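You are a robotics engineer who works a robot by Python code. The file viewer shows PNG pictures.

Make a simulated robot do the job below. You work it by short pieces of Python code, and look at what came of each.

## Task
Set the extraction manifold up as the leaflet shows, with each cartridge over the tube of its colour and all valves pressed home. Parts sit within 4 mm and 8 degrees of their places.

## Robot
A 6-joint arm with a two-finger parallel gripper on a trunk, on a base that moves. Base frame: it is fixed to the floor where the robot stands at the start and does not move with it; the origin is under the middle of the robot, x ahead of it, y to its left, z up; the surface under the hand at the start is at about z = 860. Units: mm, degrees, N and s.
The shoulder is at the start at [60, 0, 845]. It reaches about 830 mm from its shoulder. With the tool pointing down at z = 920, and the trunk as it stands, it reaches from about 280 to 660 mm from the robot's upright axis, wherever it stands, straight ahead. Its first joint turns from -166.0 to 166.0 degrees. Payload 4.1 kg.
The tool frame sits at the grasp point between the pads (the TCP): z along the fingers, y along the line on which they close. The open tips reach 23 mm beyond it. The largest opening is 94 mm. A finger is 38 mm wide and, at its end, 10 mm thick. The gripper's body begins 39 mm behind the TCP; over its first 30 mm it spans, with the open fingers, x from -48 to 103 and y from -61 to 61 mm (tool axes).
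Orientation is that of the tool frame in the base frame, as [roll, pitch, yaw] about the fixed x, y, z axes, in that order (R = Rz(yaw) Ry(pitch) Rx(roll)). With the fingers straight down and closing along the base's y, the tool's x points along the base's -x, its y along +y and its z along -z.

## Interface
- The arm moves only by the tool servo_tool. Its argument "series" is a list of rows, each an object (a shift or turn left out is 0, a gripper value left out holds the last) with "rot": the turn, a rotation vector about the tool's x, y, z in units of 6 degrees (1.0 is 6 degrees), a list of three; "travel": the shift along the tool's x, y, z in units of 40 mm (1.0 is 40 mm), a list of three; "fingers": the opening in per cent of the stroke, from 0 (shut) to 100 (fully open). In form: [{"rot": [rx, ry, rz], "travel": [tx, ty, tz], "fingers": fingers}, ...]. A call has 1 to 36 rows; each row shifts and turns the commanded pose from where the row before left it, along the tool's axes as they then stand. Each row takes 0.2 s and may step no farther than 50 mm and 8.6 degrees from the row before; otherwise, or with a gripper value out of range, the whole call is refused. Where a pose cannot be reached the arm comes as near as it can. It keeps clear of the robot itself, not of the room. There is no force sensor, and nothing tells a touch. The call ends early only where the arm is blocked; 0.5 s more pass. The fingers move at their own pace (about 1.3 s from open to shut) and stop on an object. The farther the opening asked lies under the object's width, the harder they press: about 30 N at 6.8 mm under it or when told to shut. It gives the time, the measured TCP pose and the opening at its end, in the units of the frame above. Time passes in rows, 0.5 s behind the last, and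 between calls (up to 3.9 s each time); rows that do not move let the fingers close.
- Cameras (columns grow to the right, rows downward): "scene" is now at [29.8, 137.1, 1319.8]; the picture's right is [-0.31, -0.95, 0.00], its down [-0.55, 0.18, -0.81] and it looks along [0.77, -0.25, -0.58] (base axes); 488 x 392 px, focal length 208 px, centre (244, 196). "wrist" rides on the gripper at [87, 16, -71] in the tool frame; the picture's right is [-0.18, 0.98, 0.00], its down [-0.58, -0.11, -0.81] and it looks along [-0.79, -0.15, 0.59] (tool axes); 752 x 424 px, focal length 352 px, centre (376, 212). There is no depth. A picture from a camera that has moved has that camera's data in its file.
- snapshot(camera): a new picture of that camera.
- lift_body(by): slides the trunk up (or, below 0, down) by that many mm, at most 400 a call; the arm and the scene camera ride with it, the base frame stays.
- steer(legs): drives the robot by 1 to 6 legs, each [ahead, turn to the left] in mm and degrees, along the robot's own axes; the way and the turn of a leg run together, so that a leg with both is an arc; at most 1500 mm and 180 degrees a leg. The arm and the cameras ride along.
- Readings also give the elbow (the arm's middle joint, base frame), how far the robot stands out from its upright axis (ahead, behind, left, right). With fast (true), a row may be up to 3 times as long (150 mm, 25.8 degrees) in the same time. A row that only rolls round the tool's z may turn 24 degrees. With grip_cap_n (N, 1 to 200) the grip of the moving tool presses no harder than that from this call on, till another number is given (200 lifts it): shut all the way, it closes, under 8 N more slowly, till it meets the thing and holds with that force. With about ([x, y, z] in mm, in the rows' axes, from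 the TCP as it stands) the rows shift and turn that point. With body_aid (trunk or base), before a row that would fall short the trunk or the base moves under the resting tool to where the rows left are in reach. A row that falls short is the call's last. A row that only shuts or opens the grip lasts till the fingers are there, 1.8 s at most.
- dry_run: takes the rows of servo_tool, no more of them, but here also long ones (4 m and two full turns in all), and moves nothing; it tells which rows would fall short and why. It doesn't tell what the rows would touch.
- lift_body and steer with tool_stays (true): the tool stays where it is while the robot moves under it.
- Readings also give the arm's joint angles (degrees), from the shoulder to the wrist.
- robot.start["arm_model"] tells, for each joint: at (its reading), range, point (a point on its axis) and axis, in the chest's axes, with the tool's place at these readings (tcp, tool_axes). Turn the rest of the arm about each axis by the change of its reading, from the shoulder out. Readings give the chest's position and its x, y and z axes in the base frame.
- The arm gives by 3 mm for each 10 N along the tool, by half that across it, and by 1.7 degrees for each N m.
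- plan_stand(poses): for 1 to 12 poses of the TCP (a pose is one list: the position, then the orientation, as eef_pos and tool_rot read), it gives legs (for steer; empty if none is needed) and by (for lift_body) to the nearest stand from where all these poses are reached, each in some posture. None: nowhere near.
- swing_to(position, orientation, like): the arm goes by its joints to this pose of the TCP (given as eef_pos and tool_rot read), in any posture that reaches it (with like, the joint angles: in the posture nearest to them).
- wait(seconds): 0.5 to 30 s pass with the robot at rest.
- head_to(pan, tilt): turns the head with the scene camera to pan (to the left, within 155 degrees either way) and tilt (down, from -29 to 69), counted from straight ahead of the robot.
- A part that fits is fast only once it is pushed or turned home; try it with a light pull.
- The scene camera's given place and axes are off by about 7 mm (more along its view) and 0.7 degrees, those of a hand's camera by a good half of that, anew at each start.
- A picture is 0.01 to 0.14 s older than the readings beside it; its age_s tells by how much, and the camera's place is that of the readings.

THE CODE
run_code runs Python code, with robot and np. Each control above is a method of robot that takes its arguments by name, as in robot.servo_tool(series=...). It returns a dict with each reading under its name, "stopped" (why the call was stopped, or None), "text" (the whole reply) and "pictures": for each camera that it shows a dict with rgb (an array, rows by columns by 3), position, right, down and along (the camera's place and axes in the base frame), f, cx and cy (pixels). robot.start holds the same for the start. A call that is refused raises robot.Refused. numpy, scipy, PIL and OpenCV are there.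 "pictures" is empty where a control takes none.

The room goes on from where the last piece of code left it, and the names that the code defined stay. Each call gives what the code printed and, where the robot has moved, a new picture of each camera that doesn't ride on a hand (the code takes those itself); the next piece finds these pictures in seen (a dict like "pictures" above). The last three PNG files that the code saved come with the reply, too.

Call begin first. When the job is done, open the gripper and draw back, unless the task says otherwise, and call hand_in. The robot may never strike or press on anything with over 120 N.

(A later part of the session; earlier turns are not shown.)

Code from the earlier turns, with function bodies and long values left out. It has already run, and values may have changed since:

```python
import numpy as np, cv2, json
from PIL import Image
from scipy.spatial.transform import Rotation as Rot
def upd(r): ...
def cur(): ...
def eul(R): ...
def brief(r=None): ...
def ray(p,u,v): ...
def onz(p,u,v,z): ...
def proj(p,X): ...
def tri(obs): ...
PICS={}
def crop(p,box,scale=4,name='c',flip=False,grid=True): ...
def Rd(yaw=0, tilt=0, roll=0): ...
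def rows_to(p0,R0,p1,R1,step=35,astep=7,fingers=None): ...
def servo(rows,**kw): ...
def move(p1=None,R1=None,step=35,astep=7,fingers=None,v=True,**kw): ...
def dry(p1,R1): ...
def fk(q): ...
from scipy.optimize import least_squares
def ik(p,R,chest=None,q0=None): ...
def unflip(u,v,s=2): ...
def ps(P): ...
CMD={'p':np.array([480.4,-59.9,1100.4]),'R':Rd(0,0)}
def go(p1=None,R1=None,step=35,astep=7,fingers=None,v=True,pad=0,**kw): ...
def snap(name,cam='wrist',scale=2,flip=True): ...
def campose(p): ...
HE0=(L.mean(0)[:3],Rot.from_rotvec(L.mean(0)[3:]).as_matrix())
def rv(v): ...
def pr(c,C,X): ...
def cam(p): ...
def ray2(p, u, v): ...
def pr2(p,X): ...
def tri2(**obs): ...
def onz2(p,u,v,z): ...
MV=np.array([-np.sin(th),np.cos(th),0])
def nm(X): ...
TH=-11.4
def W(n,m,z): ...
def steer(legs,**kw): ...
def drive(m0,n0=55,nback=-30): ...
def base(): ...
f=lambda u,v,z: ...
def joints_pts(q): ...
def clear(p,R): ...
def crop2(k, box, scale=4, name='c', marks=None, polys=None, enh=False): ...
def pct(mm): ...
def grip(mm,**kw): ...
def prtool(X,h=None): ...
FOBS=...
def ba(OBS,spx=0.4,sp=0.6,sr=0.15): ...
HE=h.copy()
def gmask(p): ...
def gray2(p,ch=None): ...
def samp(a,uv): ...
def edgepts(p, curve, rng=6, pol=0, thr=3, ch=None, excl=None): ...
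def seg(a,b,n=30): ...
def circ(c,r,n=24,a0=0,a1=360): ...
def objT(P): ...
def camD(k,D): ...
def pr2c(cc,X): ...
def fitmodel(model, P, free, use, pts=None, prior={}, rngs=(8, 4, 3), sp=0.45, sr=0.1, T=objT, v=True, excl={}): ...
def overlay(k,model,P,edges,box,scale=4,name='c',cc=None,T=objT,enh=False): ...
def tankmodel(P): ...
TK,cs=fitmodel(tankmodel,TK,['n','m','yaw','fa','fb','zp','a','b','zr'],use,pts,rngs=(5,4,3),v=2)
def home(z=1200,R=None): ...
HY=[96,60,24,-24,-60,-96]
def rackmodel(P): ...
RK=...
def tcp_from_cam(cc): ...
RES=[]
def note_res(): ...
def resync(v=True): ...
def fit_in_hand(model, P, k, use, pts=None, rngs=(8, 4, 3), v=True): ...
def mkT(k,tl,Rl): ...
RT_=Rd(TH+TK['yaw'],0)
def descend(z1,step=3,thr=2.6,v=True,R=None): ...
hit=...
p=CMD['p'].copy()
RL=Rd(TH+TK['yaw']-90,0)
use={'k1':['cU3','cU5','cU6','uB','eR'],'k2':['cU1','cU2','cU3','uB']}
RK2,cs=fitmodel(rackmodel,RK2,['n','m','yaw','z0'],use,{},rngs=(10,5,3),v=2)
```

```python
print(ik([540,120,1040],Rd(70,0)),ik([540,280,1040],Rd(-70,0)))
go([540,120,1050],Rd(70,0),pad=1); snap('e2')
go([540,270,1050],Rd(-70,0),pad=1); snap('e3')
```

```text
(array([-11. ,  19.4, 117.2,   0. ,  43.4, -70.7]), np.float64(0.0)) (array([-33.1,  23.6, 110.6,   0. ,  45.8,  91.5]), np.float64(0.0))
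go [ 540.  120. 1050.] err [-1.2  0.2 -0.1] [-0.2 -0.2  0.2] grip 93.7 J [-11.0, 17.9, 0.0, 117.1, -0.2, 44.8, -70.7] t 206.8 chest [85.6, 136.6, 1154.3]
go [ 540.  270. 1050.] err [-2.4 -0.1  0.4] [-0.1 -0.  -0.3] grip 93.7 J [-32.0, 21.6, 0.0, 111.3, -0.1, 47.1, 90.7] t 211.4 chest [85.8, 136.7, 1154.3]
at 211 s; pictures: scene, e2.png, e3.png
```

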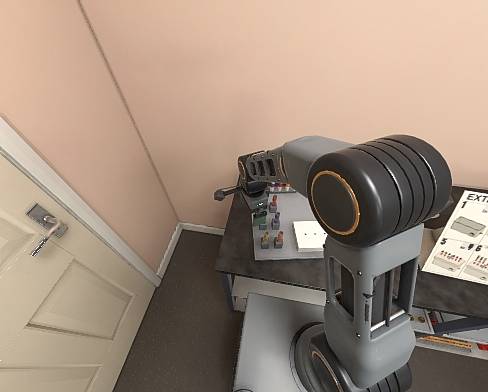

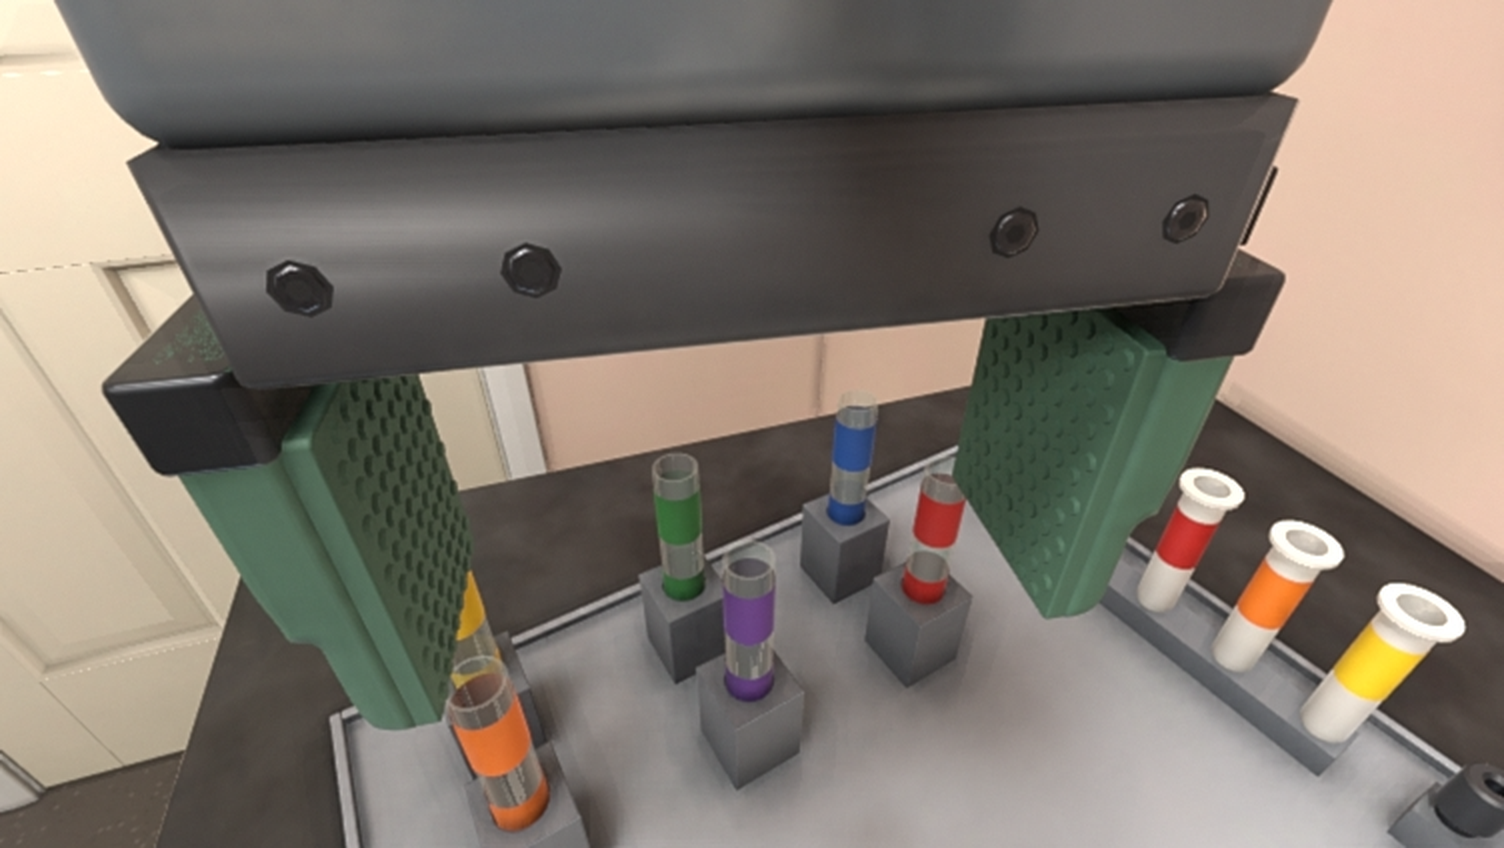

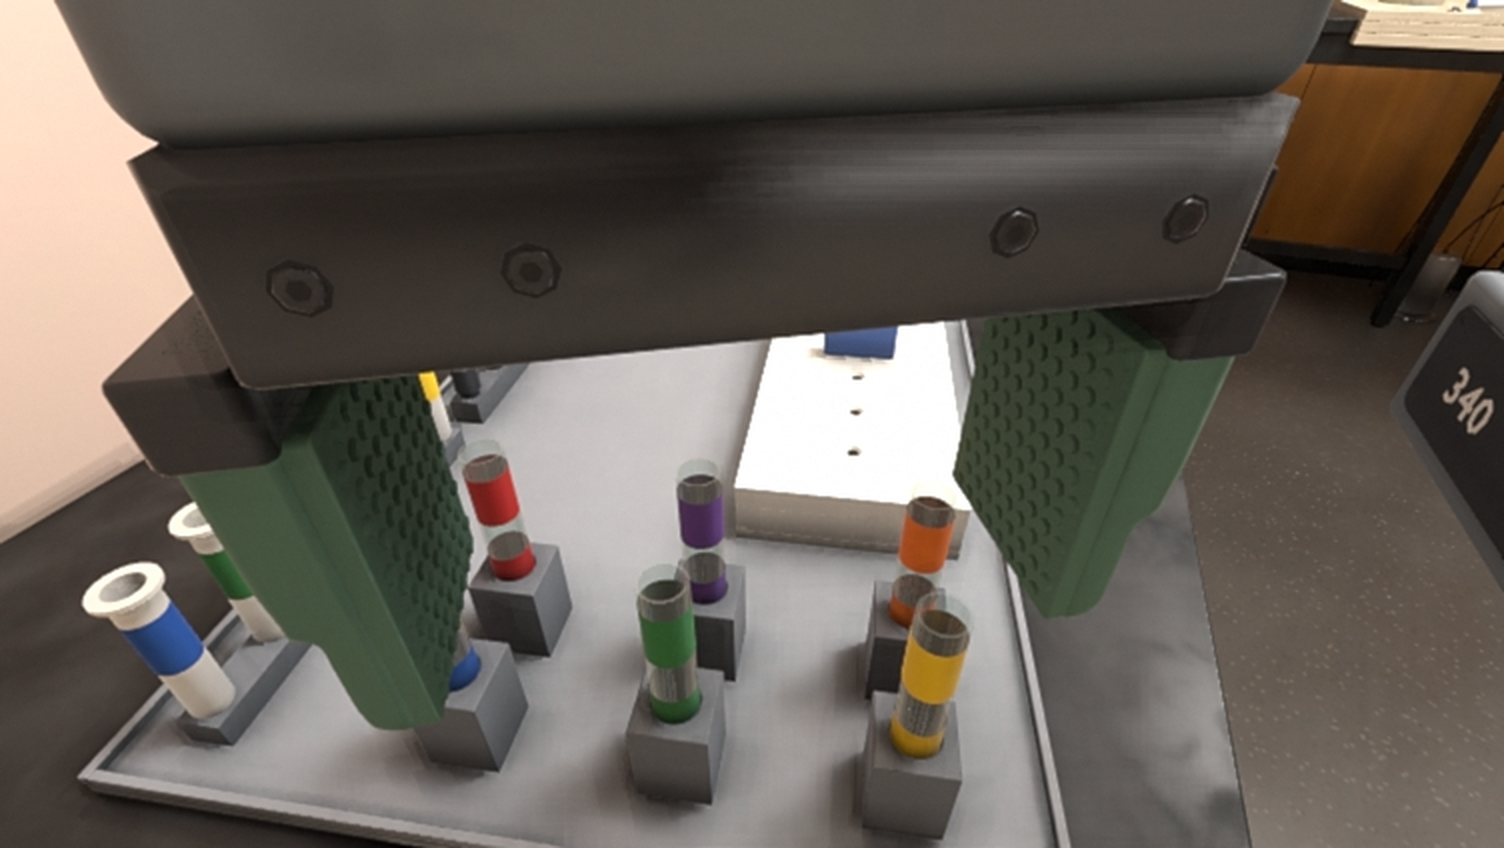

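```python
TOP={'purple':dict(e1=(753,400),e2=(748,562),e3=(698,473)),'green':dict(e1=(622,412),e2=(676,469),e3=(665,583)),'orange':dict(e1=(808,551),e2=(477,680),e3=(930,497)),'yellow':dict(e1=(634,575),e3=(944,614)),'red':dict(e2=(944,472),e3=(483,453))}
TP={}
for c,o in TOP.items():
    X,e=tri2(**o); TP[c]=X; print(c,X,nm(X),e)
TP['blue']=onz2('e2',858,404,np.mean([TP[c][2] for c in TP])); print(TP['blue'])
print('block purple top corner',tri2(e1=(792,532),e2=(736,733)),'bottom',tri2(e1=(789,594),e2=(739,783)))
crop2('e2',(620,380,1000,800),7,'c1');
```

```text
purple [570.6 171.2 964.8] [525.5 280.6 964.8] [[-1.1, -4.0], [4.1, 0.5], [5.1, 3.7]]
green [570.4 220.3 965.1] [515.6 328.7 965.1] [[-2.5, -1.5], [2.9, 1.2], [3.8, 0.2]]
orange [491.6 171.  965.1] [448.1 264.8 965.1] [[-2.9, -3.9], [3.1, 3.5], [4.2, 0.9]]
yellow [491.2 219.4 964.5] [438.1 312.2 964.5] [[0.3, -0.5], [0.4, 0.5]]
red [649.6 173.  966.3] [602.6 298.  966.3] [[3.9, -4.0], [4.3, 3.2]]
[647.91647849 220.7936594  965.16      ]
block purple top corner (array([556.4, 157.6, 905.2]), [[-0.3, -0.3], [-0.0, 0.4]]) bottom (array([557.1, 158.7, 867.6]), [[-2.5, -2.5], [-1.1, 4.4]])
at 211 s; pictures: c1.png
```

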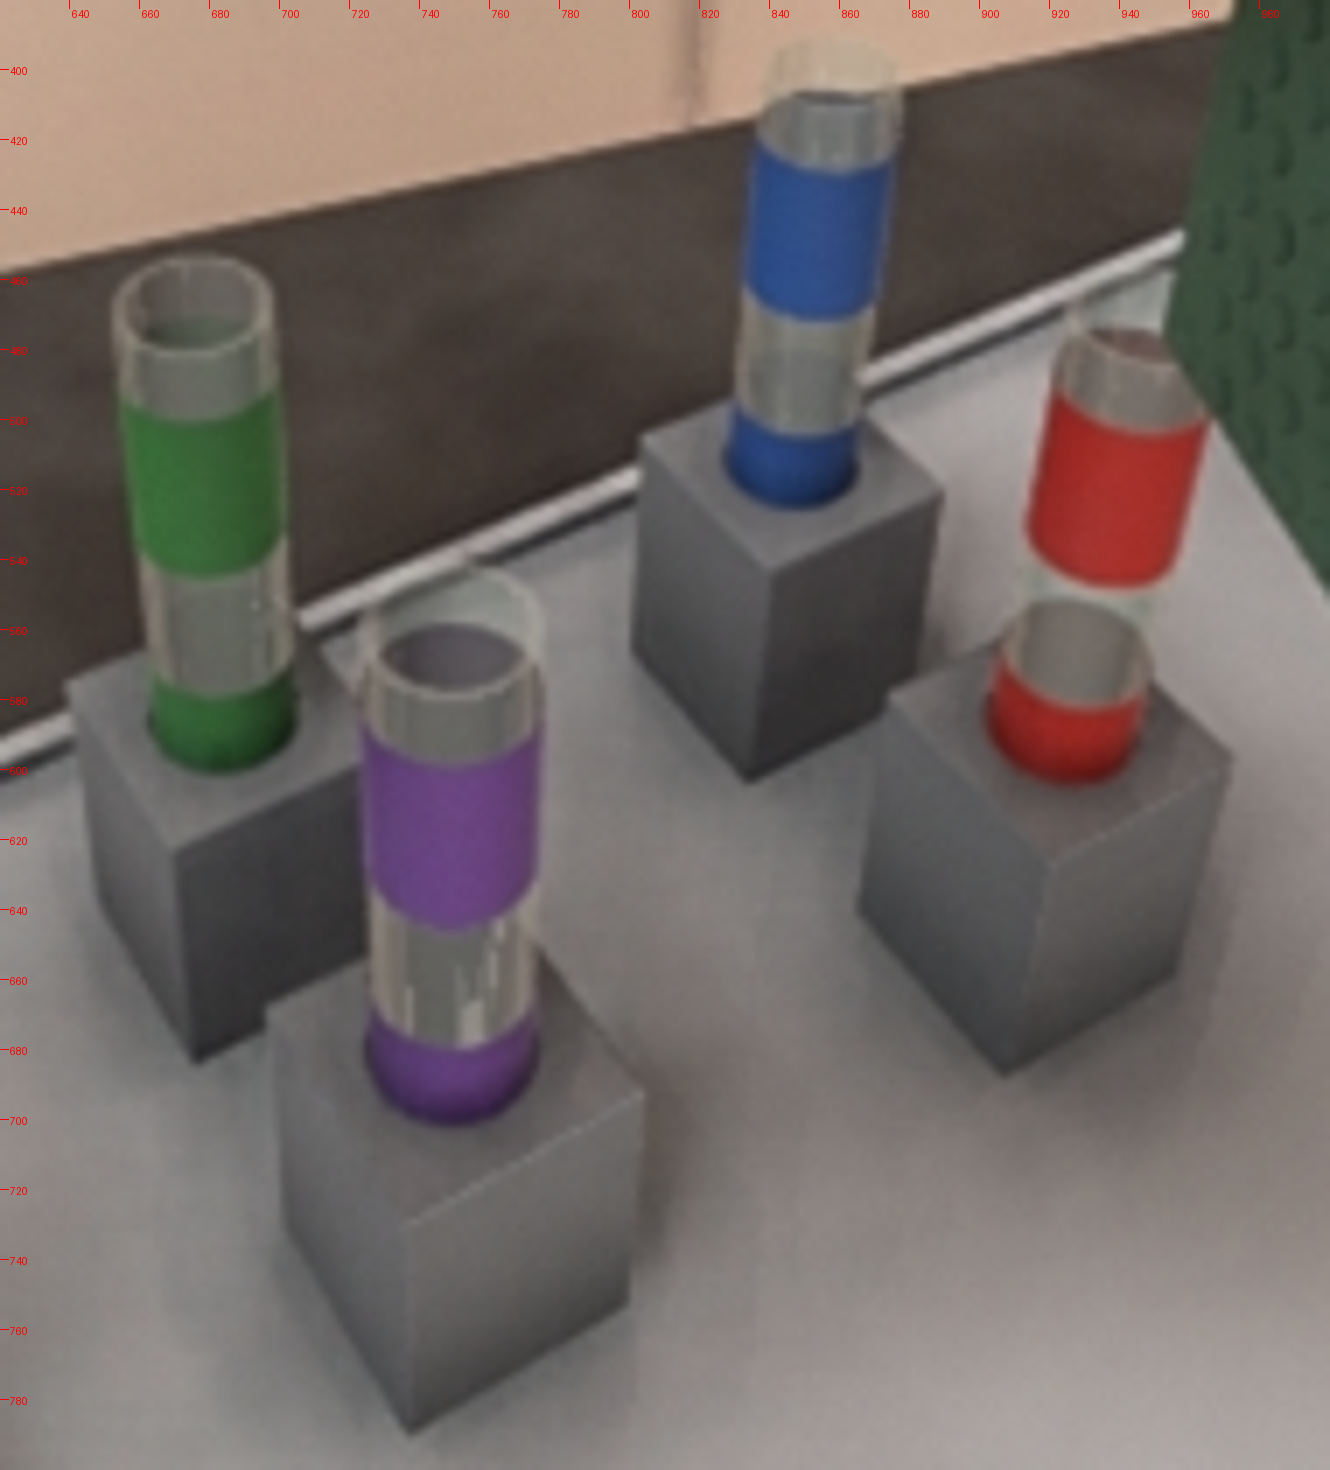

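```python
def gray2(p,ch=None):
    key='g2'+str(ch)
    if key not in p:
        a=p['rgb'][::-1,::-1].astype(np.float32)
        if ch is None: a=a.mean(2)
        elif isinstance(ch,str): a=a.max(2)-a.min(2)
        else: a=a@np.array(ch,np.float32)
        p[key]=a
    return p[key]
def axcurves(spec,P,o,A,c):
    # o: origin (top centre), A: axes (columns; third = up), c: camera centre. spec: list of (name,kind,r,z1,z2,pol,ch)
    d=A.T@(c-o); ph=np.degrees(np.arctan2(d[1],d[0])); rho=np.hypot(d[0],d[1]); out={}
    g=lambda x: P[x] if isinstance(x,str) else (x(P) if callable(x) else x)
    for nme,kind,r,z1,z2,pol,ch in spec:
        r,z1=g(r),g(z1)
        if kind in('sl','sr'):
            a=np.radians(ph)+(1 if kind=='sr' else -1)*np.arccos(r/rho); X=seg([r*np.cos(a),r*np.sin(a),z1],[r*np.cos(a),r*np.sin(a),g(z2)],10)
        elif kind=='near': X=circ([0,0,z1],r,13,ph-(z2 or 65),ph+(z2 or 65))
        elif kind=='far': X=circ([0,0,z1],r,13,ph+180-(z2 or 65),ph+180+(z2 or 65))
        else: X=circ([0,0,z1],r,24,ph,ph+360)
        out[nme]=o+X@A.T
    return out
def axpose(P): return np.array([P['x'],P['y'],P['z']]), rv([P['ax'],P['ay'],0])
def fitax(spec,P,free,cams,prior={},rngs=(8,4,3),v=1,skip={},pts={}):
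    P=dict(P);P0=dict(P)
    for rng in rngs:
        ob=[];o,A=axpose(P)
        for k,cc in cams.items():
            M=axcurves(spec,P,o,A,cc[0])
            for s in spec:
                if s[0] in skip.get(k,()): continue
                i,Q,N=edgepts(PICS[k],pr2c(cc,M[s[0]]),rng,s[5],ch=s[6])
                if len(i)>2: ob.append((k,s[0],i,Q,N))
        def f(x,det=False):
            PP=dict(P);PP.update(zip(free,x));o,A=axpose(PP);Ms={k:axcurves(spec,PP,o,A,cc[0]) for k,cc in cams.items()}
            out=[np.array([(PP[n]-P0[n])/s for n,s in prior.items()])];dd=[]
            for k,e,i,Q,N in ob:
                r=((pr2c(cams[k],Ms[k][e][i])-Q)*N).sum(1);dd.append('%s.%s n%d %.1f/%.1f'%(k,e,len(i),np.median(r),r.std()));out.append(r/(0.5*np.sqrt(max(1,len(i)/3))))
            return dd if det else np.concatenate(out)
        s=least_squares(f,[P[n] for n in free],loss='soft_l1'); dd=f(s.x,True); P.update(zip(free,s.x.tolist()))
    sd=np.sqrt(np.diag(np.linalg.pinv(s.jac.T@s.jac))); P['rms']=float(np.sqrt(np.mean(s.fun**2))); P['nob']=len(ob)
    if v: print(' '.join('%s=%.2f(%.2f)'%(n,P[n],sd[i]) for i,n in enumerate(free)),'rms %.2f'%P['rms'],'edges',len(ob))
    if v>1: print('; '.join(dd))
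    return P
def showax(k,spec,P,cc,box=None,scale=5,name='c',marks=None,enh=False,extra=[]):
    o,A=axpose(P); M=axcurves(spec,P,o,A,cc[0]); pl=[pr2c(cc,X) for X in M.values()]
    if box is None:
        a=np.vstack(pl); box=(max(0,a[:,0].min()-50),max(0,a[:,1].min()-40),min(1504,a[:,0].max()+50),min(848,a[:,1].max()+60))
    return crop2(k,box,scale,name,polys=pl+extra,marks=marks,enh=enh)
# polarity: normal=(ty,-tx) of the curve's direction in the picture
TUBE=[('sl','sl','r',lambda P:P['b1']-2,lambda P:P['b2']+2,1,'s'),('sr','sr','r',lambda P:P['b1']-2,lambda P:P['b2']+2,-1,'s'),('b1','near','r','b1',0,-1,'s'),('b2','near','r','b2',0,1,'s'),('b3','near','r','b3',0,-1,'s')]
TD=dict(r=7.7,b1=-8.,b2=-30.,b3=-50.,ax=0,ay=0)
TF={}
for c,ks in [('purple',['e1','e2','e3']),('green',['e1','e2','e3']),('orange',['e1','e2','e3']),('yellow',['e1','e3']),('red',['e2','e3']),('blue',['e1','e2'])]:
    P=dict(TD,x=TP[c][0],y=TP[c][1],z=965.2); print(c,end=' ')
    TF[c]=fitax(TUBE,P,['x','y','r','b1','b2','b3','ax','ay'],{k:cam(k) for k in ks},prior=dict(ax=1,ay=1),v=2 if c=='purple' else 1)
showax('e2',TUBE,TF['purple'],cam('e2'),name='c1');
```

```text
purple x=569.14(0.15) y=171.01(0.11) r=7.68(0.06) b1=-7.09(0.16) b2=-28.26(0.18) b3=-46.86(0.20) ax=0.05(0.26) ay=-0.09(0.35) rms 1.28 edges 13
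e1.sl n9 -1.1/0.7; e1.sr n10 -0.3/0.6; e1.b1 n12 0.6/0.2; e1.b2 n13 0.8/0.6; e1.b3 n12 0.4/0.2; e2.sl n10 0.5/0.6; e2.sr n10 -0.2/1.2; e2.b1 n13 -1.1/0.6; e2.b2 n13 -0.6/0.6; e2.b3 n12 -0.5/0.6; e3.b1 n5 0.7/1.6; e3.b2 n5 -1.0/1.6; e3.b3 n3 0.4/1.6
green x=570.07(0.19) y=221.28(0.13) r=6.90(0.07) b1=-8.73(0.17) b2=-30.26(0.18) b3=-49.24(0.24) ax=-0.11(0.29) ay=-0.63(0.47) rms 1.43 edges 12
orange x=490.56(0.13) y=170.57(0.12) r=8.07(0.06) b1=-6.77(0.19) b2=-28.49(0.17) b3=-46.62(0.21) ax=0.30(0.26) ay=0.38(0.31) rms 1.56 edges 13
yellow x=491.16(0.12) y=219.83(0.12) r=8.23(0.06) b1=-8.35(0.19) b2=-30.65(0.17) b3=-48.79(0.23) ax=0.09(0.28) ay=-0.23(0.26) rms 0.87 edges 10
red x=648.44(0.20) y=171.57(0.17) r=7.72(0.07) b1=-6.65(0.22) b2=-28.31(0.19) b3=-46.50(0.25) ax=0.52(0.36) ay=-0.37(0.48) rms 1.29 edges 8
blue x=647.91(0.40) y=220.99(0.44) r=7.77(0.08) b1=-6.60(0.47) b2=-28.29(0.27) b3=-46.57(0.28) ax=0.45(0.70) ay=-0.24(0.69) rms 0.30 edges 7
at 211 s; pictures: c1.png
```

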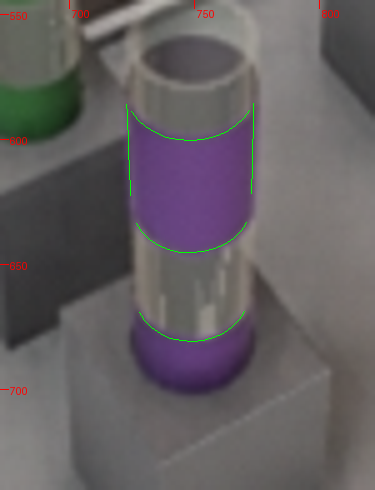

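```python
go([540,150,1050],Rd(-70,0),v=False)
def settle(n=2): servo([{}]*n)
CAL=[]
for i,(pos,psi,tl) in enumerate([([517,50,985],-85,0),([517,-40,975],-80,0),([490,0,990],-40,-8),([490,-40,985],5,-5),([490,-70,990],50,0),([517,-110,985],95,0),([517,-20,975],100,0),([540,-60,1000],140,0)]):
    R=Rd(psi,tl); x,e=ik(pos,R); assert e<0.5,(x,e)
    go(pos,R,v=False); settle(); snap('cal%d'%i); CAL.append('cal%d'%i); p=PICS['cal%d'%i]
    print(i,'cam-cmd',(tcp_from_cam(cam(p))[0]-p['cmd'][0]).round(1),'read-cmd',(p['tcp'][0]-p['cmd'][0]).round(1),Rot.from_matrix(tcp_from_cam(cam(p))[1]@p['cmd'][1].T).as_rotvec(degrees=True).round(2),Rot.from_matrix(p['tcp'][1]@p['cmd'][1].T).as_rotvec(degrees=True).round(2))
import os
for k in CAL: os.remove(k+'.png')
def sheet(keys,name,box=(200,300,1300,848),cols=2,scale=1):
    ims=[crop2(k,box,scale,None) if isinstance(k,str) else k for k in keys]
    w=max(i.width for i in ims);h=max(i.height for i in ims); rows=(len(ims)+cols-1)//cols
    S=Image.new('RGB',(w*cols,h*rows))
    for j,i in enumerate(ims): S.paste(i,((j%cols)*w,(j//cols)*h))
    S.save(name+'.png')
sheet(CAL,'cal')
```

```text
0 cam-cmd [-2.2 -0.4  0.1] read-cmd [-1.1  1.7  1.4] [ 0.13 -0.07  0.03] [ 0.22 -0.18 -0.1 ]
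1 cam-cmd [-2.1  1.2  1.1] read-cmd [-1.7  1.   1.1] [-0.16 -0.09 -0.02] [-0.12  0.08 -0.2 ]
2 cam-cmd [-2.1  0.8  1.1] read-cmd [-1.   0.1  0.8] [ 0.21 -0.25 -0.14] [ 0.3  -0.25 -0.16]
3 cam-cmd [-0.6  0.9  0.6] read-cmd [-0.7 -0.2 -0.3] [ 0.26  0.16 -0.23] [ 0.18  0.22 -0.22]
4 cam-cmd [-1.2  1.7  0.9] read-cmd [-1.6  0.9  1.1] [-0.08  0.14  0.01] [ 0.06  0.08 -0.1 ]
5 cam-cmd [-1.4  2.2  1. ] read-cmd [-0.2 -0.5  1.7] [ 0.14  0.05 -0.32] [ 0.1   0.01 -0.4 ]
6 cam-cmd [-1.1 -0.5  0.7] read-cmd [-0.5 -1.4  1.7] [-0.08  0.04 -0.13] [-0.  0.  0.]
7 cam-cmd [-1.1  1.3  1.5] read-cmd [-2.1  0.7  0.9] [-0.05  0.02  0.11] [-0.01  0.14  0.  ]
at 229 s; pictures: scene, cal.png
```

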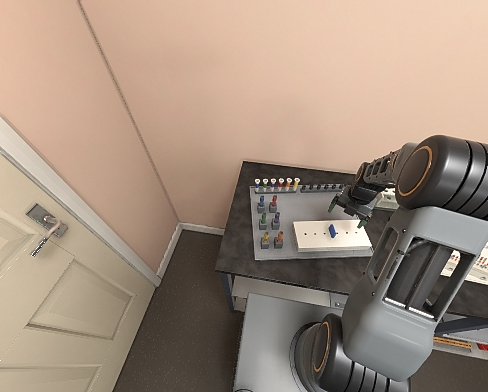

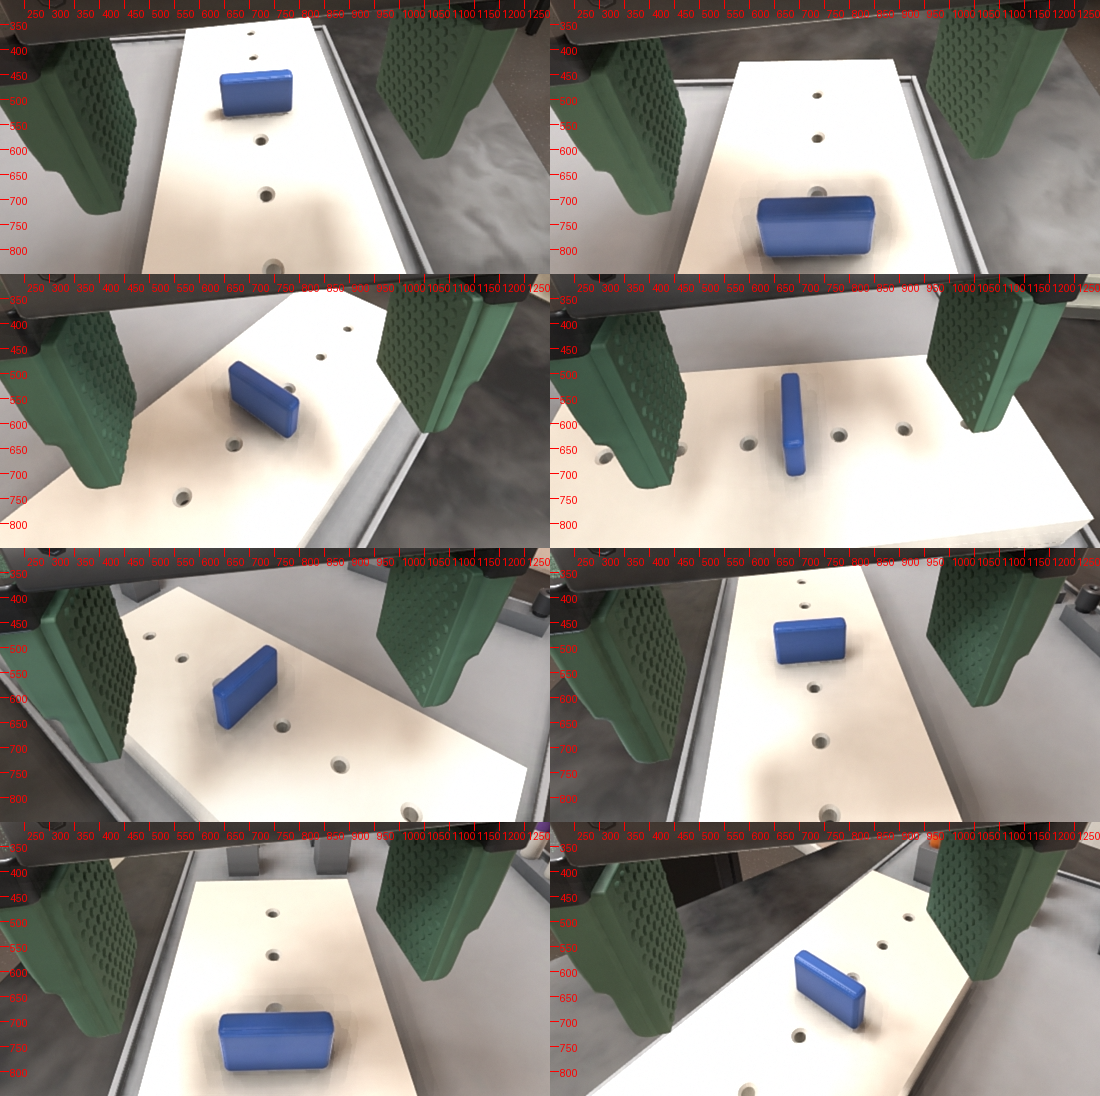

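```python
L=[]
for k,p in PICS.items():
    if p['rgb'].shape[1]==752 and k!='t5b':
        c,C=campose(p); t,R=p['tcp']; L.append(np.r_[R.T@(c-t),Rot.from_matrix(R.T@C).as_rotvec()])
L=np.array(L); print(len(L),L.mean(0),L.std(0))
trueT=HE0[0]+HE[:3]; trueR=rv(HE[3:])@HE0[1]
HE0=(L.mean(0)[:3],Rot.from_rotvec(L.mean(0)[3:]).as_matrix())
HE=np.r_[trueT-HE0[0],Rot.from_matrix(trueR@HE0[1].T).as_rotvec(degrees=True)]; print(HE)
def tcp_of(p):
    if 'tcpm' not in p:
        c,C=campose(p); u,s,vt=np.linalg.svd(C@HE0[1].T+p['tcp'][1]); R=u@vt
        p['tcpm']=((c-R@HE0[0]+p['tcp'][0])/2,R)
    return p['tcpm']
def cam(p):
    if isinstance(p,str): p=PICS[p]
    t,R=tcp_of(p); return t+R@(HE0[0]+HE[:3]), R@rv(HE[3:])@HE0[1]
def lidmodel(P):
    a,b,z=P['a'],P['b'],P['z'];M={}
    for i,y in enumerate(HY): M['H%d'%(i+1)]=np.array([0,y,z]); M['c%d'%(i+1)]=circ([0,y,z],P['r'],20)
    # all counter-clockwise seen from above
    M['B']=seg([a,-b+5,z],[a,b-5,z],70);M['F']=seg([-a,b-5,z],[-a,-b+5,z],70);M['L']=seg([a-5,b,z],[-a+5,b,z],30);M['R']=seg([-a+5,-b,z],[a-5,-b,z],30)
    return M
LD=dict(n=512,m=74.4,yaw=11.8,a=54.5,b=132.5,z=899.5,r=4.3)
use={'cal0':'c2 c3 c5 c6 B F','cal1':'c5 c6 B F R','cal2':'c2 c3 c5 c6 B','cal3':'c1 c3 c4 c5 B R','cal4':'c1 c2 c4 c5 c6 B F L','cal5':'c1 c2 c4 c5 B F','cal6':'c1 c2 B F L','cal7':'c1 c2 c4 F L'}
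use={k:[(e,1 if e[0]=='c' else -1) for e in s.split()] for k,s in use.items()}
LD,cs=fitmodel(lidmodel,LD,['n','m','yaw','a','b','z','r'],use,rngs=(12,6,3),v=2,sp=0.55,sr=0.07)
sheet([overlay(k,lidmodel,LD,list(lidmodel(LD)),(450,400,1050,848),2,None,cs[k]) for k in ('cal0','cal1','cal4','cal6')],'c1')
```

```text
51 [ 86.9629628   16.45874896 -71.76392388  -0.67736837  -0.81580199
   1.61153267] [1.1048984  0.7832213  1.04282415 0.00175771 0.00152546 0.00156245]
[-3.6698917  -2.58396223 -0.63025367 -0.22313093 -0.15132815  0.31429766]
n=512.84(0.29) m=74.28(0.53) yaw=11.78(0.06) a=56.06(0.12) b=130.88(0.22) z=899.75(0.49) r=2.24(0.05)
[('cal0', 'c2', 7, 0.0, 1.0), ('cal0', 'c3', 7, -0.2, 1.2), ('cal0', 'c5', 12, -0.7, 0.7), ('cal0', 'c6', 9, -0.1, 0.8), ('cal0', 'B', 52, -0.1, 0.5), ('cal0', 'F', 16, 0.1, 0.8), ('cal1', 'c5', 7, -0.3, 0.7), ('cal1', 'c6', 8, 1.1, 1.1), ('cal1', 'B', 37, -0.0, 0.6), ('cal1', 'F', 30, 0.2, 0.8), ('cal1', 'R', 30, 0.2, 0.3), ('cal2', 'c2', 8, -0.2, 1.1), ('cal2', 'c3', 5, 1.6, 1.6), ('cal2', 'c5', 7, -0.1, 1.1), ('cal2', 'c6', 6, -1.8, 0.8), ('cal2', 'B', 39, 0.4, 1.3), ('cal3', 'c3', 9, -0.9, 0.5), ('cal3', 'c4', 4, 0.2, 0.6), ('cal3', 'R', 18, 0.0, 0.4), ('cal4', 'c1', 4, -1.2, 1.0), ('cal4', 'c2', 8, -0.7, 1.6), ('cal4', 'c4', 9, 1.3, 1.4), ('cal4', 'c5', 6, 2.4, 1.5), ('cal4', 'c6', 5, 0.0, 1.6), ('cal4', 'B', 65, 0.6, 0.6), ('cal4', 'L', 11, -0.2, 0.2), ('cal5', 'c1', 8, -0.2, 0.7), ('cal5', 'c2', 12, -0.9, 1.0), ('cal5', 'c4', 5, 0.2, 0.6), ('cal5', 'c5', 7, 0.1, 1.0), ('cal5', 'B', 58, -0.1, 0.3), ('cal5', 'F', 17, -1.3, 1.0), ('cal6', 'c1', 10, 1.3, 1.9), ('cal6', 'c2', 6, -0.4, 0.6), ('cal6', 'B', 39, 0.0, 0.5), ('cal6', 'F', 33, 0.3, 0.7), ('cal6', 'L', 19, 0.2, 0.3), ('cal7', 'c1', 5, 1.1, 2.3), ('cal7', 'c2', 8, -1.5, 1.6), ('cal7',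 'c4', 4, 0.0, 0.8), ('cal7', 'F', 20, 1.5, 1.6), ('cal7', 'L', 10, 0.0, 0.4)]
{'cal0': [-0.14, 0.91, -0.04, 0.12, -0.01, -0.11], 'cal1': [0.04, 1.21, 0.09, 0.33, 0.0, 0.03], 'cal2': [0.85, -1.8, -0.71, 0.53, 0.02, -0.33], 'cal3': [-0.05, 3.17, 1.34, 0.0, 0.01, 0.05], 'cal4': [1.66, -0.44, -0.65, 0.02, 0.12, 0.51], 'cal5': [-0.44, -0.95, 3.65, -0.7, 0.03, 0.03], 'cal6': [-0.21, -2.14, 0.3, -0.18, -0.02, 0.05], 'cal7': [-0.36, 0.49, -1.44, -0.36, -0.03, -0.38]}
at 229 s; pictures: c1.png
```

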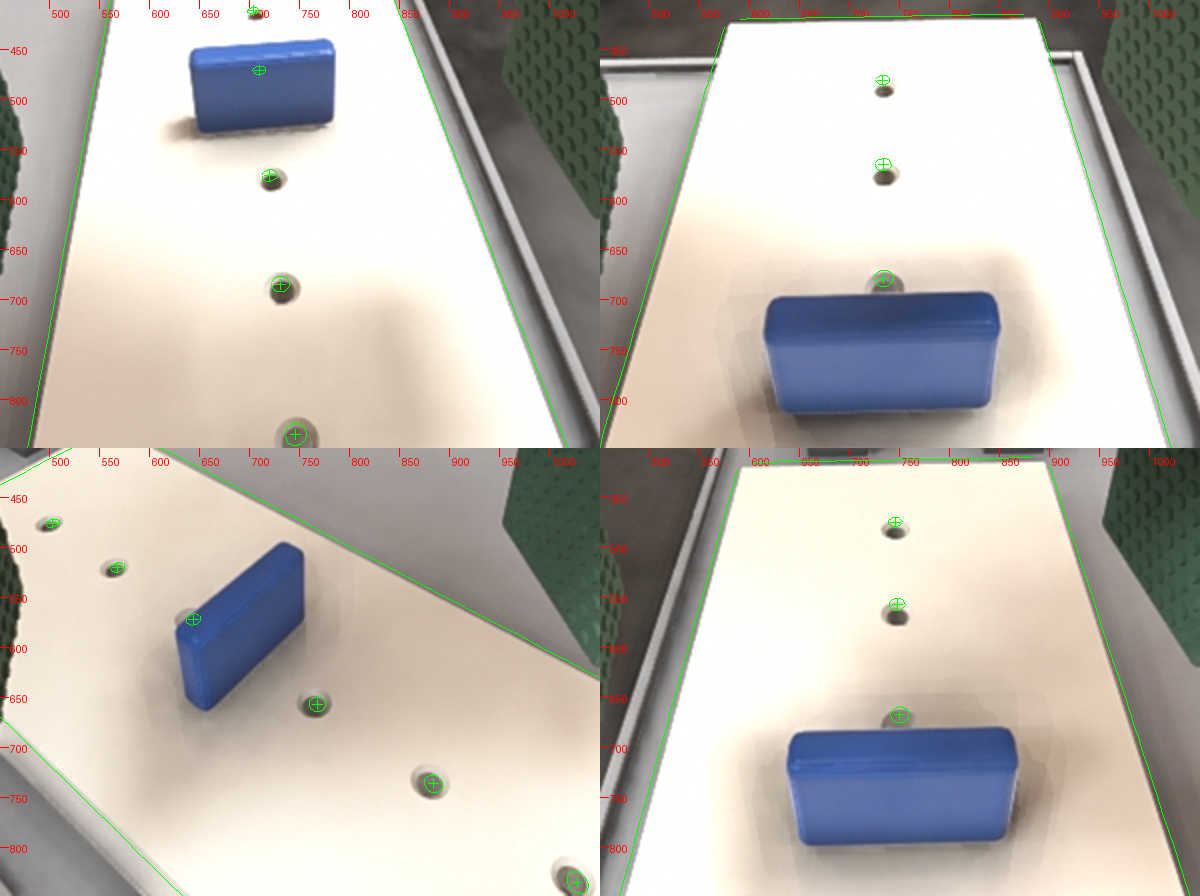

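```python
sheet([crop2('cal0',(690,650,780,730),10,None),crop2('cal0',(700,790,790,848),10,None),crop2('cal1',(690,535,780,615),10,None),crop2('cal4',(835,695,925,775),10,None),crop2('cal5',(700,770,790,848),10,None),crop2('cal6',(700,450,790,530),10,None)],'c1',cols=3)
```

```text
at 229 s; pictures: c1.png
```

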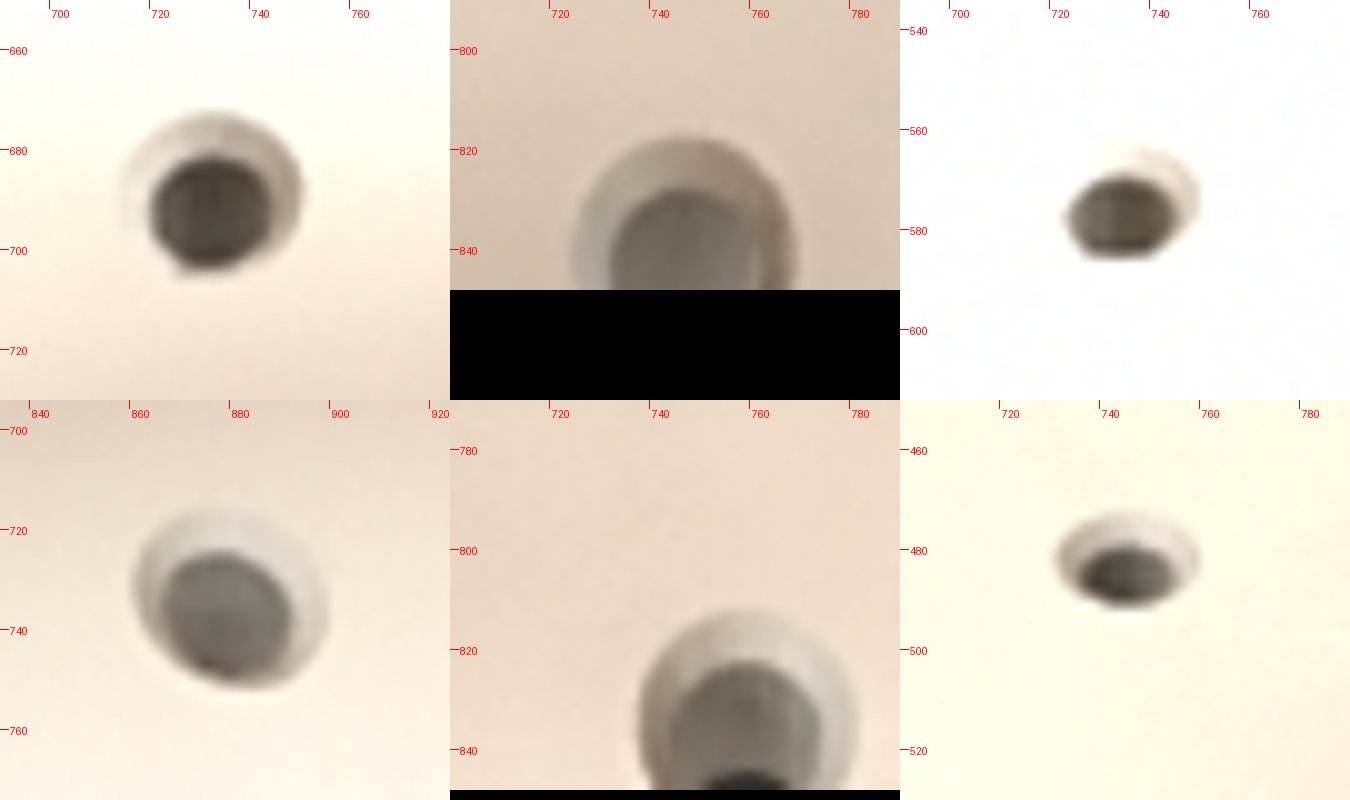

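```python
def lidmodel(P):
    a,b,z=P['a'],P['b'],P['z'];M={}
    for i,y in enumerate(HY): M['H%d'%(i+1)]=np.array([0,y,z]); M['c%d'%(i+1)]=circ([0,y,z-P['d']],P['r'],20)
    M['B']=seg([a,-b+5,z],[a,b-5,z],70);M['F']=seg([-a,b-5,z],[-a,-b+5,z],70);M['L']=seg([a-5,b,z],[-a+5,b,z],30);M['R']=seg([-a+5,-b,z],[a-5,-b,z],30)
    return M
LD=dict(n=512,m=74.4,yaw=11.8,a=54.5,b=132.5,z=899.5,r=3.2,d=1.5)
use={k:[(e[0],-e[1]) for e in v] for k,v in use.items()}
use['cal2']=use['cal2'][:-1]+[('B',1)]; use['cal4']=[e for e in use['cal4'] if e[0]!='F']
LD,cs=fitmodel(lidmodel,LD,['n','m','yaw','a','b','z','r','d'],use,rngs=(12,6,3),v=1,sp=0.55,sr=0.07,prior=dict(d=0.3))
def calib(sets):
    # sets: list of (model,P,free,use,cs)
    obs=[];ims=[]
    for si,(model,P,free,use,cs) in enumerate(sets):
        M=model(P);t,R=objT(P)
        for k in use:
            if k not in ims: ims.append(k)
            for e in use[k]:
                i,Q,N=edgepts(PICS[k],pr2c(cs[k],t+M[e[0]]@R.T),3,e[1])
                if len(i)>2: obs.append((si,k,e[0],i,Q,N))
    nf=[len(s[2]) for s in sets]
    def f(x,show=False):
        h,g=x[:6],x[6:9];D=x[9:9+6*len(ims)].reshape(-1,6);o=9+6*len(ims);Ms=[]
        out=[h[:3]/3,h[3:]/0.4,g/np.array([1,.7,.5]),(D[:,:3]/.55).ravel(),(D[:,3:]/.07).ravel()]
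        e=np.array([prtool(np.array([sx*(19+g[0]),sy*(w/2+g[1]),23+g[2]]),h)-uv for w,sx,sy,uv in FOBS])/2; out.append(e.ravel()/0.7)
        for (model,P,free,_,_),n in zip(sets,nf):
            PP=dict(P);PP.update(zip(free,x[o:o+n]));o+=n;t,R=objT(PP);Ms.append({a:t+X@R.T for a,X in model(PP).items()})
            if show: print({a:round(PP[a],2) for a in free}); P.update(PP)
        cc={}
        for a,k in enumerate(ims):
            t,R=tcp_of(PICS[k]);t=t+D[a,:3];R=rv(D[a,3:])@R;cc[k]=(t+R@(HE0[0]+h[:3]),R@rv(h[3:])@HE0[1])
        rr=[]
        for si,k,e_,i,Q,N in obs:
            r=((pr2c(cc[k],Ms[si][e_][i])-Q)*N).sum(1);rr.append(r);out.append(r/(0.5*np.sqrt(max(1,len(i)/3))))
        if show: print('fing',g.round(2),e.round(1).tolist());print({k:D[a].round(2).tolist() for a,k in enumerate(ims)},'rms',np.concatenate(rr).std())
        return np.concatenate(out)
    x0=np.r_[HE,0,0,0,np.zeros(6*len(ims)),np.concatenate([[s[1][n] for n in s[2]] for s in sets])]
    s=least_squares(f,x0,loss='soft_l1');f(s.x,True);print('HE',s.x[:6].round(2),np.sqrt(np.diag(np.linalg.pinv(s.jac.T@s.jac)))[:6].round(2))
    return s.x[:6]
print(HE.round(2))
h=calib([(lidmodel,LD,['n','m','yaw','a','b','z','r'],use,cs)])
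```

```text
n=512.74(0.24) m=74.39(0.25) yaw=11.69(0.04) a=54.97(0.12) b=131.74(0.26) z=900.34(0.38) r=3.13(0.02) d=1.99(0.19)
[-3.67 -2.58 -0.63 -0.22 -0.15  0.31]
{'n': np.float64(512.74), 'm': np.float64(74.33), 'yaw': np.float64(11.59), 'a': np.float64(54.94), 'b': np.float64(131.71), 'z': np.float64(900.23), 'r': np.float64(3.11)}
fing [-0.54  0.76  0.05] [[-0.0, 0.3], [-0.6, 0.4], [0.4, -0.1], [-0.5, -0.2], [-0.4, -0.2], [0.5, 0.4], [0.5, -1.6]]
{'cal0': [0.15, 0.2, 0.14, 0.01, -0.0, 0.02], 'cal1': [0.16, -0.6, -0.05, 0.01, -0.01, -0.01], 'cal2': [-0.06, 0.18, -0.31, 0.03, -0.0, 0.0], 'cal3': [-0.24, -0.04, 0.0, 0.06, -0.02, -0.02], 'cal4': [0.18, -0.69, -0.01, -0.01, -0.02, -0.02], 'cal5': [0.06, -0.18, 0.39, -0.03, -0.0, -0.0], 'cal6': [-0.34, 0.22, 0.61, 0.02, 0.02, -0.02], 'cal7': [0.05, 1.04, -2.05, 0.4, -0.06, 0.05]} rms 0.6567140920195504
HE [-3.96 -2.2  -0.52 -0.09 -0.09  0.44] [0.27 0.28 0.61 0.07 0.06 0.14]
at 229 s; pictures: none, as the robot has not moved
```

```python
use['cal7']=[e for e in use['cal7'] if e[0]!='F']
LD,cs=fitmodel(lidmodel,LD,['n','m','yaw','a','b','z','r','d'],use,rngs=(6,3),v=0,sp=0.55,sr=0.07,prior=dict(d=0.3))
HE=calib([(lidmodel,LD,['n','m','yaw','a','b','z','r'],use,cs)])
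TD=dict(r=7.7,b1=-7.,b2=-28.5,b3=-46.7,ax=0,ay=0)
for c,ks in [('purple',['e1','e2','e3']),('green',['e1','e2','e3']),('orange',['e1','e2','e3']),('yellow',['e1','e3']),('red',['e2','e3']),('blue',['e1','e2'])]:
    P=dict(TD,x=TF[c]['x'],y=TF[c]['y'],z=965.2); print(c,end=' ')
    TF[c]=fitax(TUBE,P,['x','y','z','r'],{k:cam(k) for k in ks},rngs=(8,5,3))
_go=go
def go(*a,**k):
    r=_go(*a,**k); note_res(); return r
RES.clear()
go([540,60,1050],Rd(60,0),v=False)
OFF={'purple':-5,'orange':0,'blue':6,'yellow':-6,'red':0,'green':5}   # tube's place along the tool's x
HOLE={'green':0,'red':1,'yellow':2,'blue':3,'orange':4,'purple':5}
R0=Rd(0,0); c='purple'
tgt=np.array([TF[c]['x']+OFF[c],TF[c]['y'],1000])
go([tgt[0],tgt[1],1050],R0,fingers=pct(32),v=False); go(tgt+[0,0,15],R0,v=False); go(tgt+[0,0,8],R0,v=False); resync(); go(tgt,R0,pad=1); snap('g1')
P=fitax(TUBE,TF[c],['x','y'],{'g1':cam('g1')})
showax('g1',TUBE,P,cam('g1'),(500,330,1000,848),3,'g1');
```

```text
{'n': np.float64(512.68), 'm': np.float64(74.4), 'yaw': np.float64(11.58), 'a': np.float64(54.94), 'b': np.float64(131.83), 'z': np.float64(900.09), 'r': np.float64(3.09)}
fing [-0.52  0.79  0.06] [[0.0, 0.4], [-0.6, 0.4], [0.3, -0.1], [-0.4, -0.2], [-0.4, -0.2], [0.4, 0.3], [0.5, -1.7]]
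{'cal0': [0.06, 0.17, -0.04, 0.01, 0.0, 0.02], 'cal1': [0.08, -0.66, -0.24, 0.01, -0.0, -0.0], 'cal2': [-0.1, 0.22, -0.48, 0.01, 0.01, 0.02], 'cal3': [-0.26, 0.02, -0.06, 0.03, -0.0, -0.01], 'cal4': [0.23, -0.58, -0.15, -0.02, -0.02, -0.02], 'cal5': [0.06, -0.01, 0.22, -0.02, -0.0, 0.0], 'cal6': [-0.34, 0.42, 0.43, 0.03, 0.01, -0.01], 'cal7': [0.23, 0.1, 0.32, 0.03, -0.0, 0.0]} rms 0.5095597416174014
HE [-3.88 -2.26 -0.59 -0.14 -0.09  0.45] [0.27 0.27 0.6  0.06 0.06 0.14]
purple x=570.15(0.07) y=171.16(0.06) z=965.01(0.12) r=7.68(0.07) rms 1.01 edges 15
green x=570.34(0.06) y=221.13(0.06) z=965.00(0.10) r=8.00(0.06) rms 0.85 edges 15
orange x=490.66(0.04) y=170.93(0.05) z=965.43(0.10) r=8.11(0.04) rms 0.93 edges 15
yellow x=490.63(0.05) y=220.63(0.05) z=964.86(0.12) r=8.18(0.05) rms 0.81 edges 10
red x=650.03(0.10) y=171.75(0.08) z=965.16(0.15) r=7.63(0.08) rms 1.11 edges 9
blue x=649.03(0.21) y=221.01(0.21) z=965.52(0.22) r=7.81(0.08) rms 0.24 edges 7
resync 4 [-0.78  1.35  1.07 -0.07  0.06 -0.09]
go [ 565.2  171.2 1000. ] err [ 0.1 -0.7  0.7] [ 0.   0.2 -0.1] grip 31.9 J [-18.0, 28.1, 0.0, 111.8, -0.2, 40.2, 6.5] t 236.1 chest [86.0, 136.7, 1154.3]
x=570.23(0.05) y=171.14(0.05) rms 0.96 edges 5
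at 236 s; pictures: scene, g1.png
```

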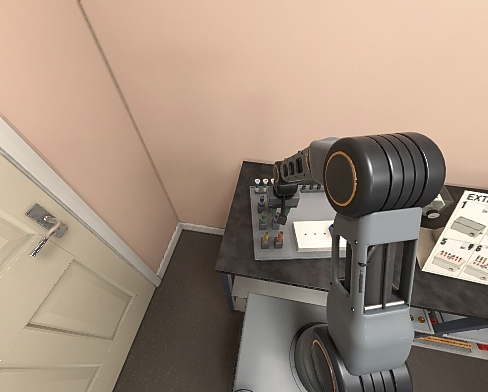

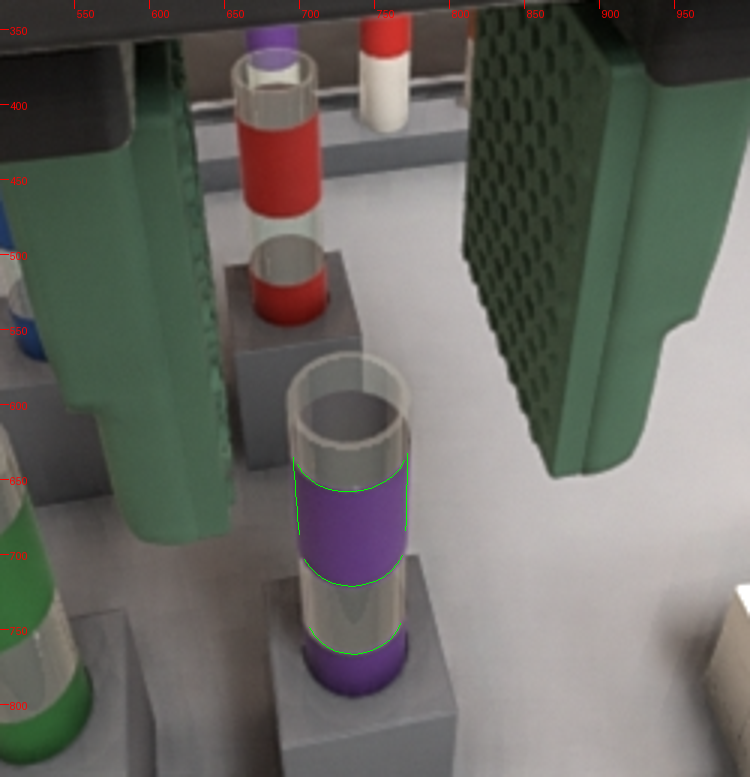

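```python
go([tgt[0],tgt[1],962],R0,step=12,pad=1)
grip(0,grip_cap_n=14); snap('g2')
go([tgt[0],tgt[1],1010],R0,step=8,v=False)
go([tgt[0],tgt[1],1085],R0,step=25,pad=1); snap('g3')
sheet(['g2','g3'],'c1',box=(500,330,1000,848),scale=3); os.remove('g2.png'); os.remove('g3.png')
```

```text
go [565.2 171.2 962. ] err [-0.3 -2.6  0.6] [ 0.   0.1 -0.1] grip 31.9 J [-17.9, 33.1, 0.0, 111.9, -0.2, 35.0, 6.5] t 237.2 chest [85.8, 136.6, 1154.3]
grip 15.5 [563.3, 170.4, 962.6]
go [ 565.2  171.2 1085. ] err [-0.8  1.4  0.7] [-0.1  0.1 -0.1] grip 15.4 J [-18.1, 18.4, 0.0, 109.0, -0.1, 52.7, 6.6] t 241.6 chest [86.1, 136.7, 1154.3]
at 242 s; pictures: scene, c1.png
```

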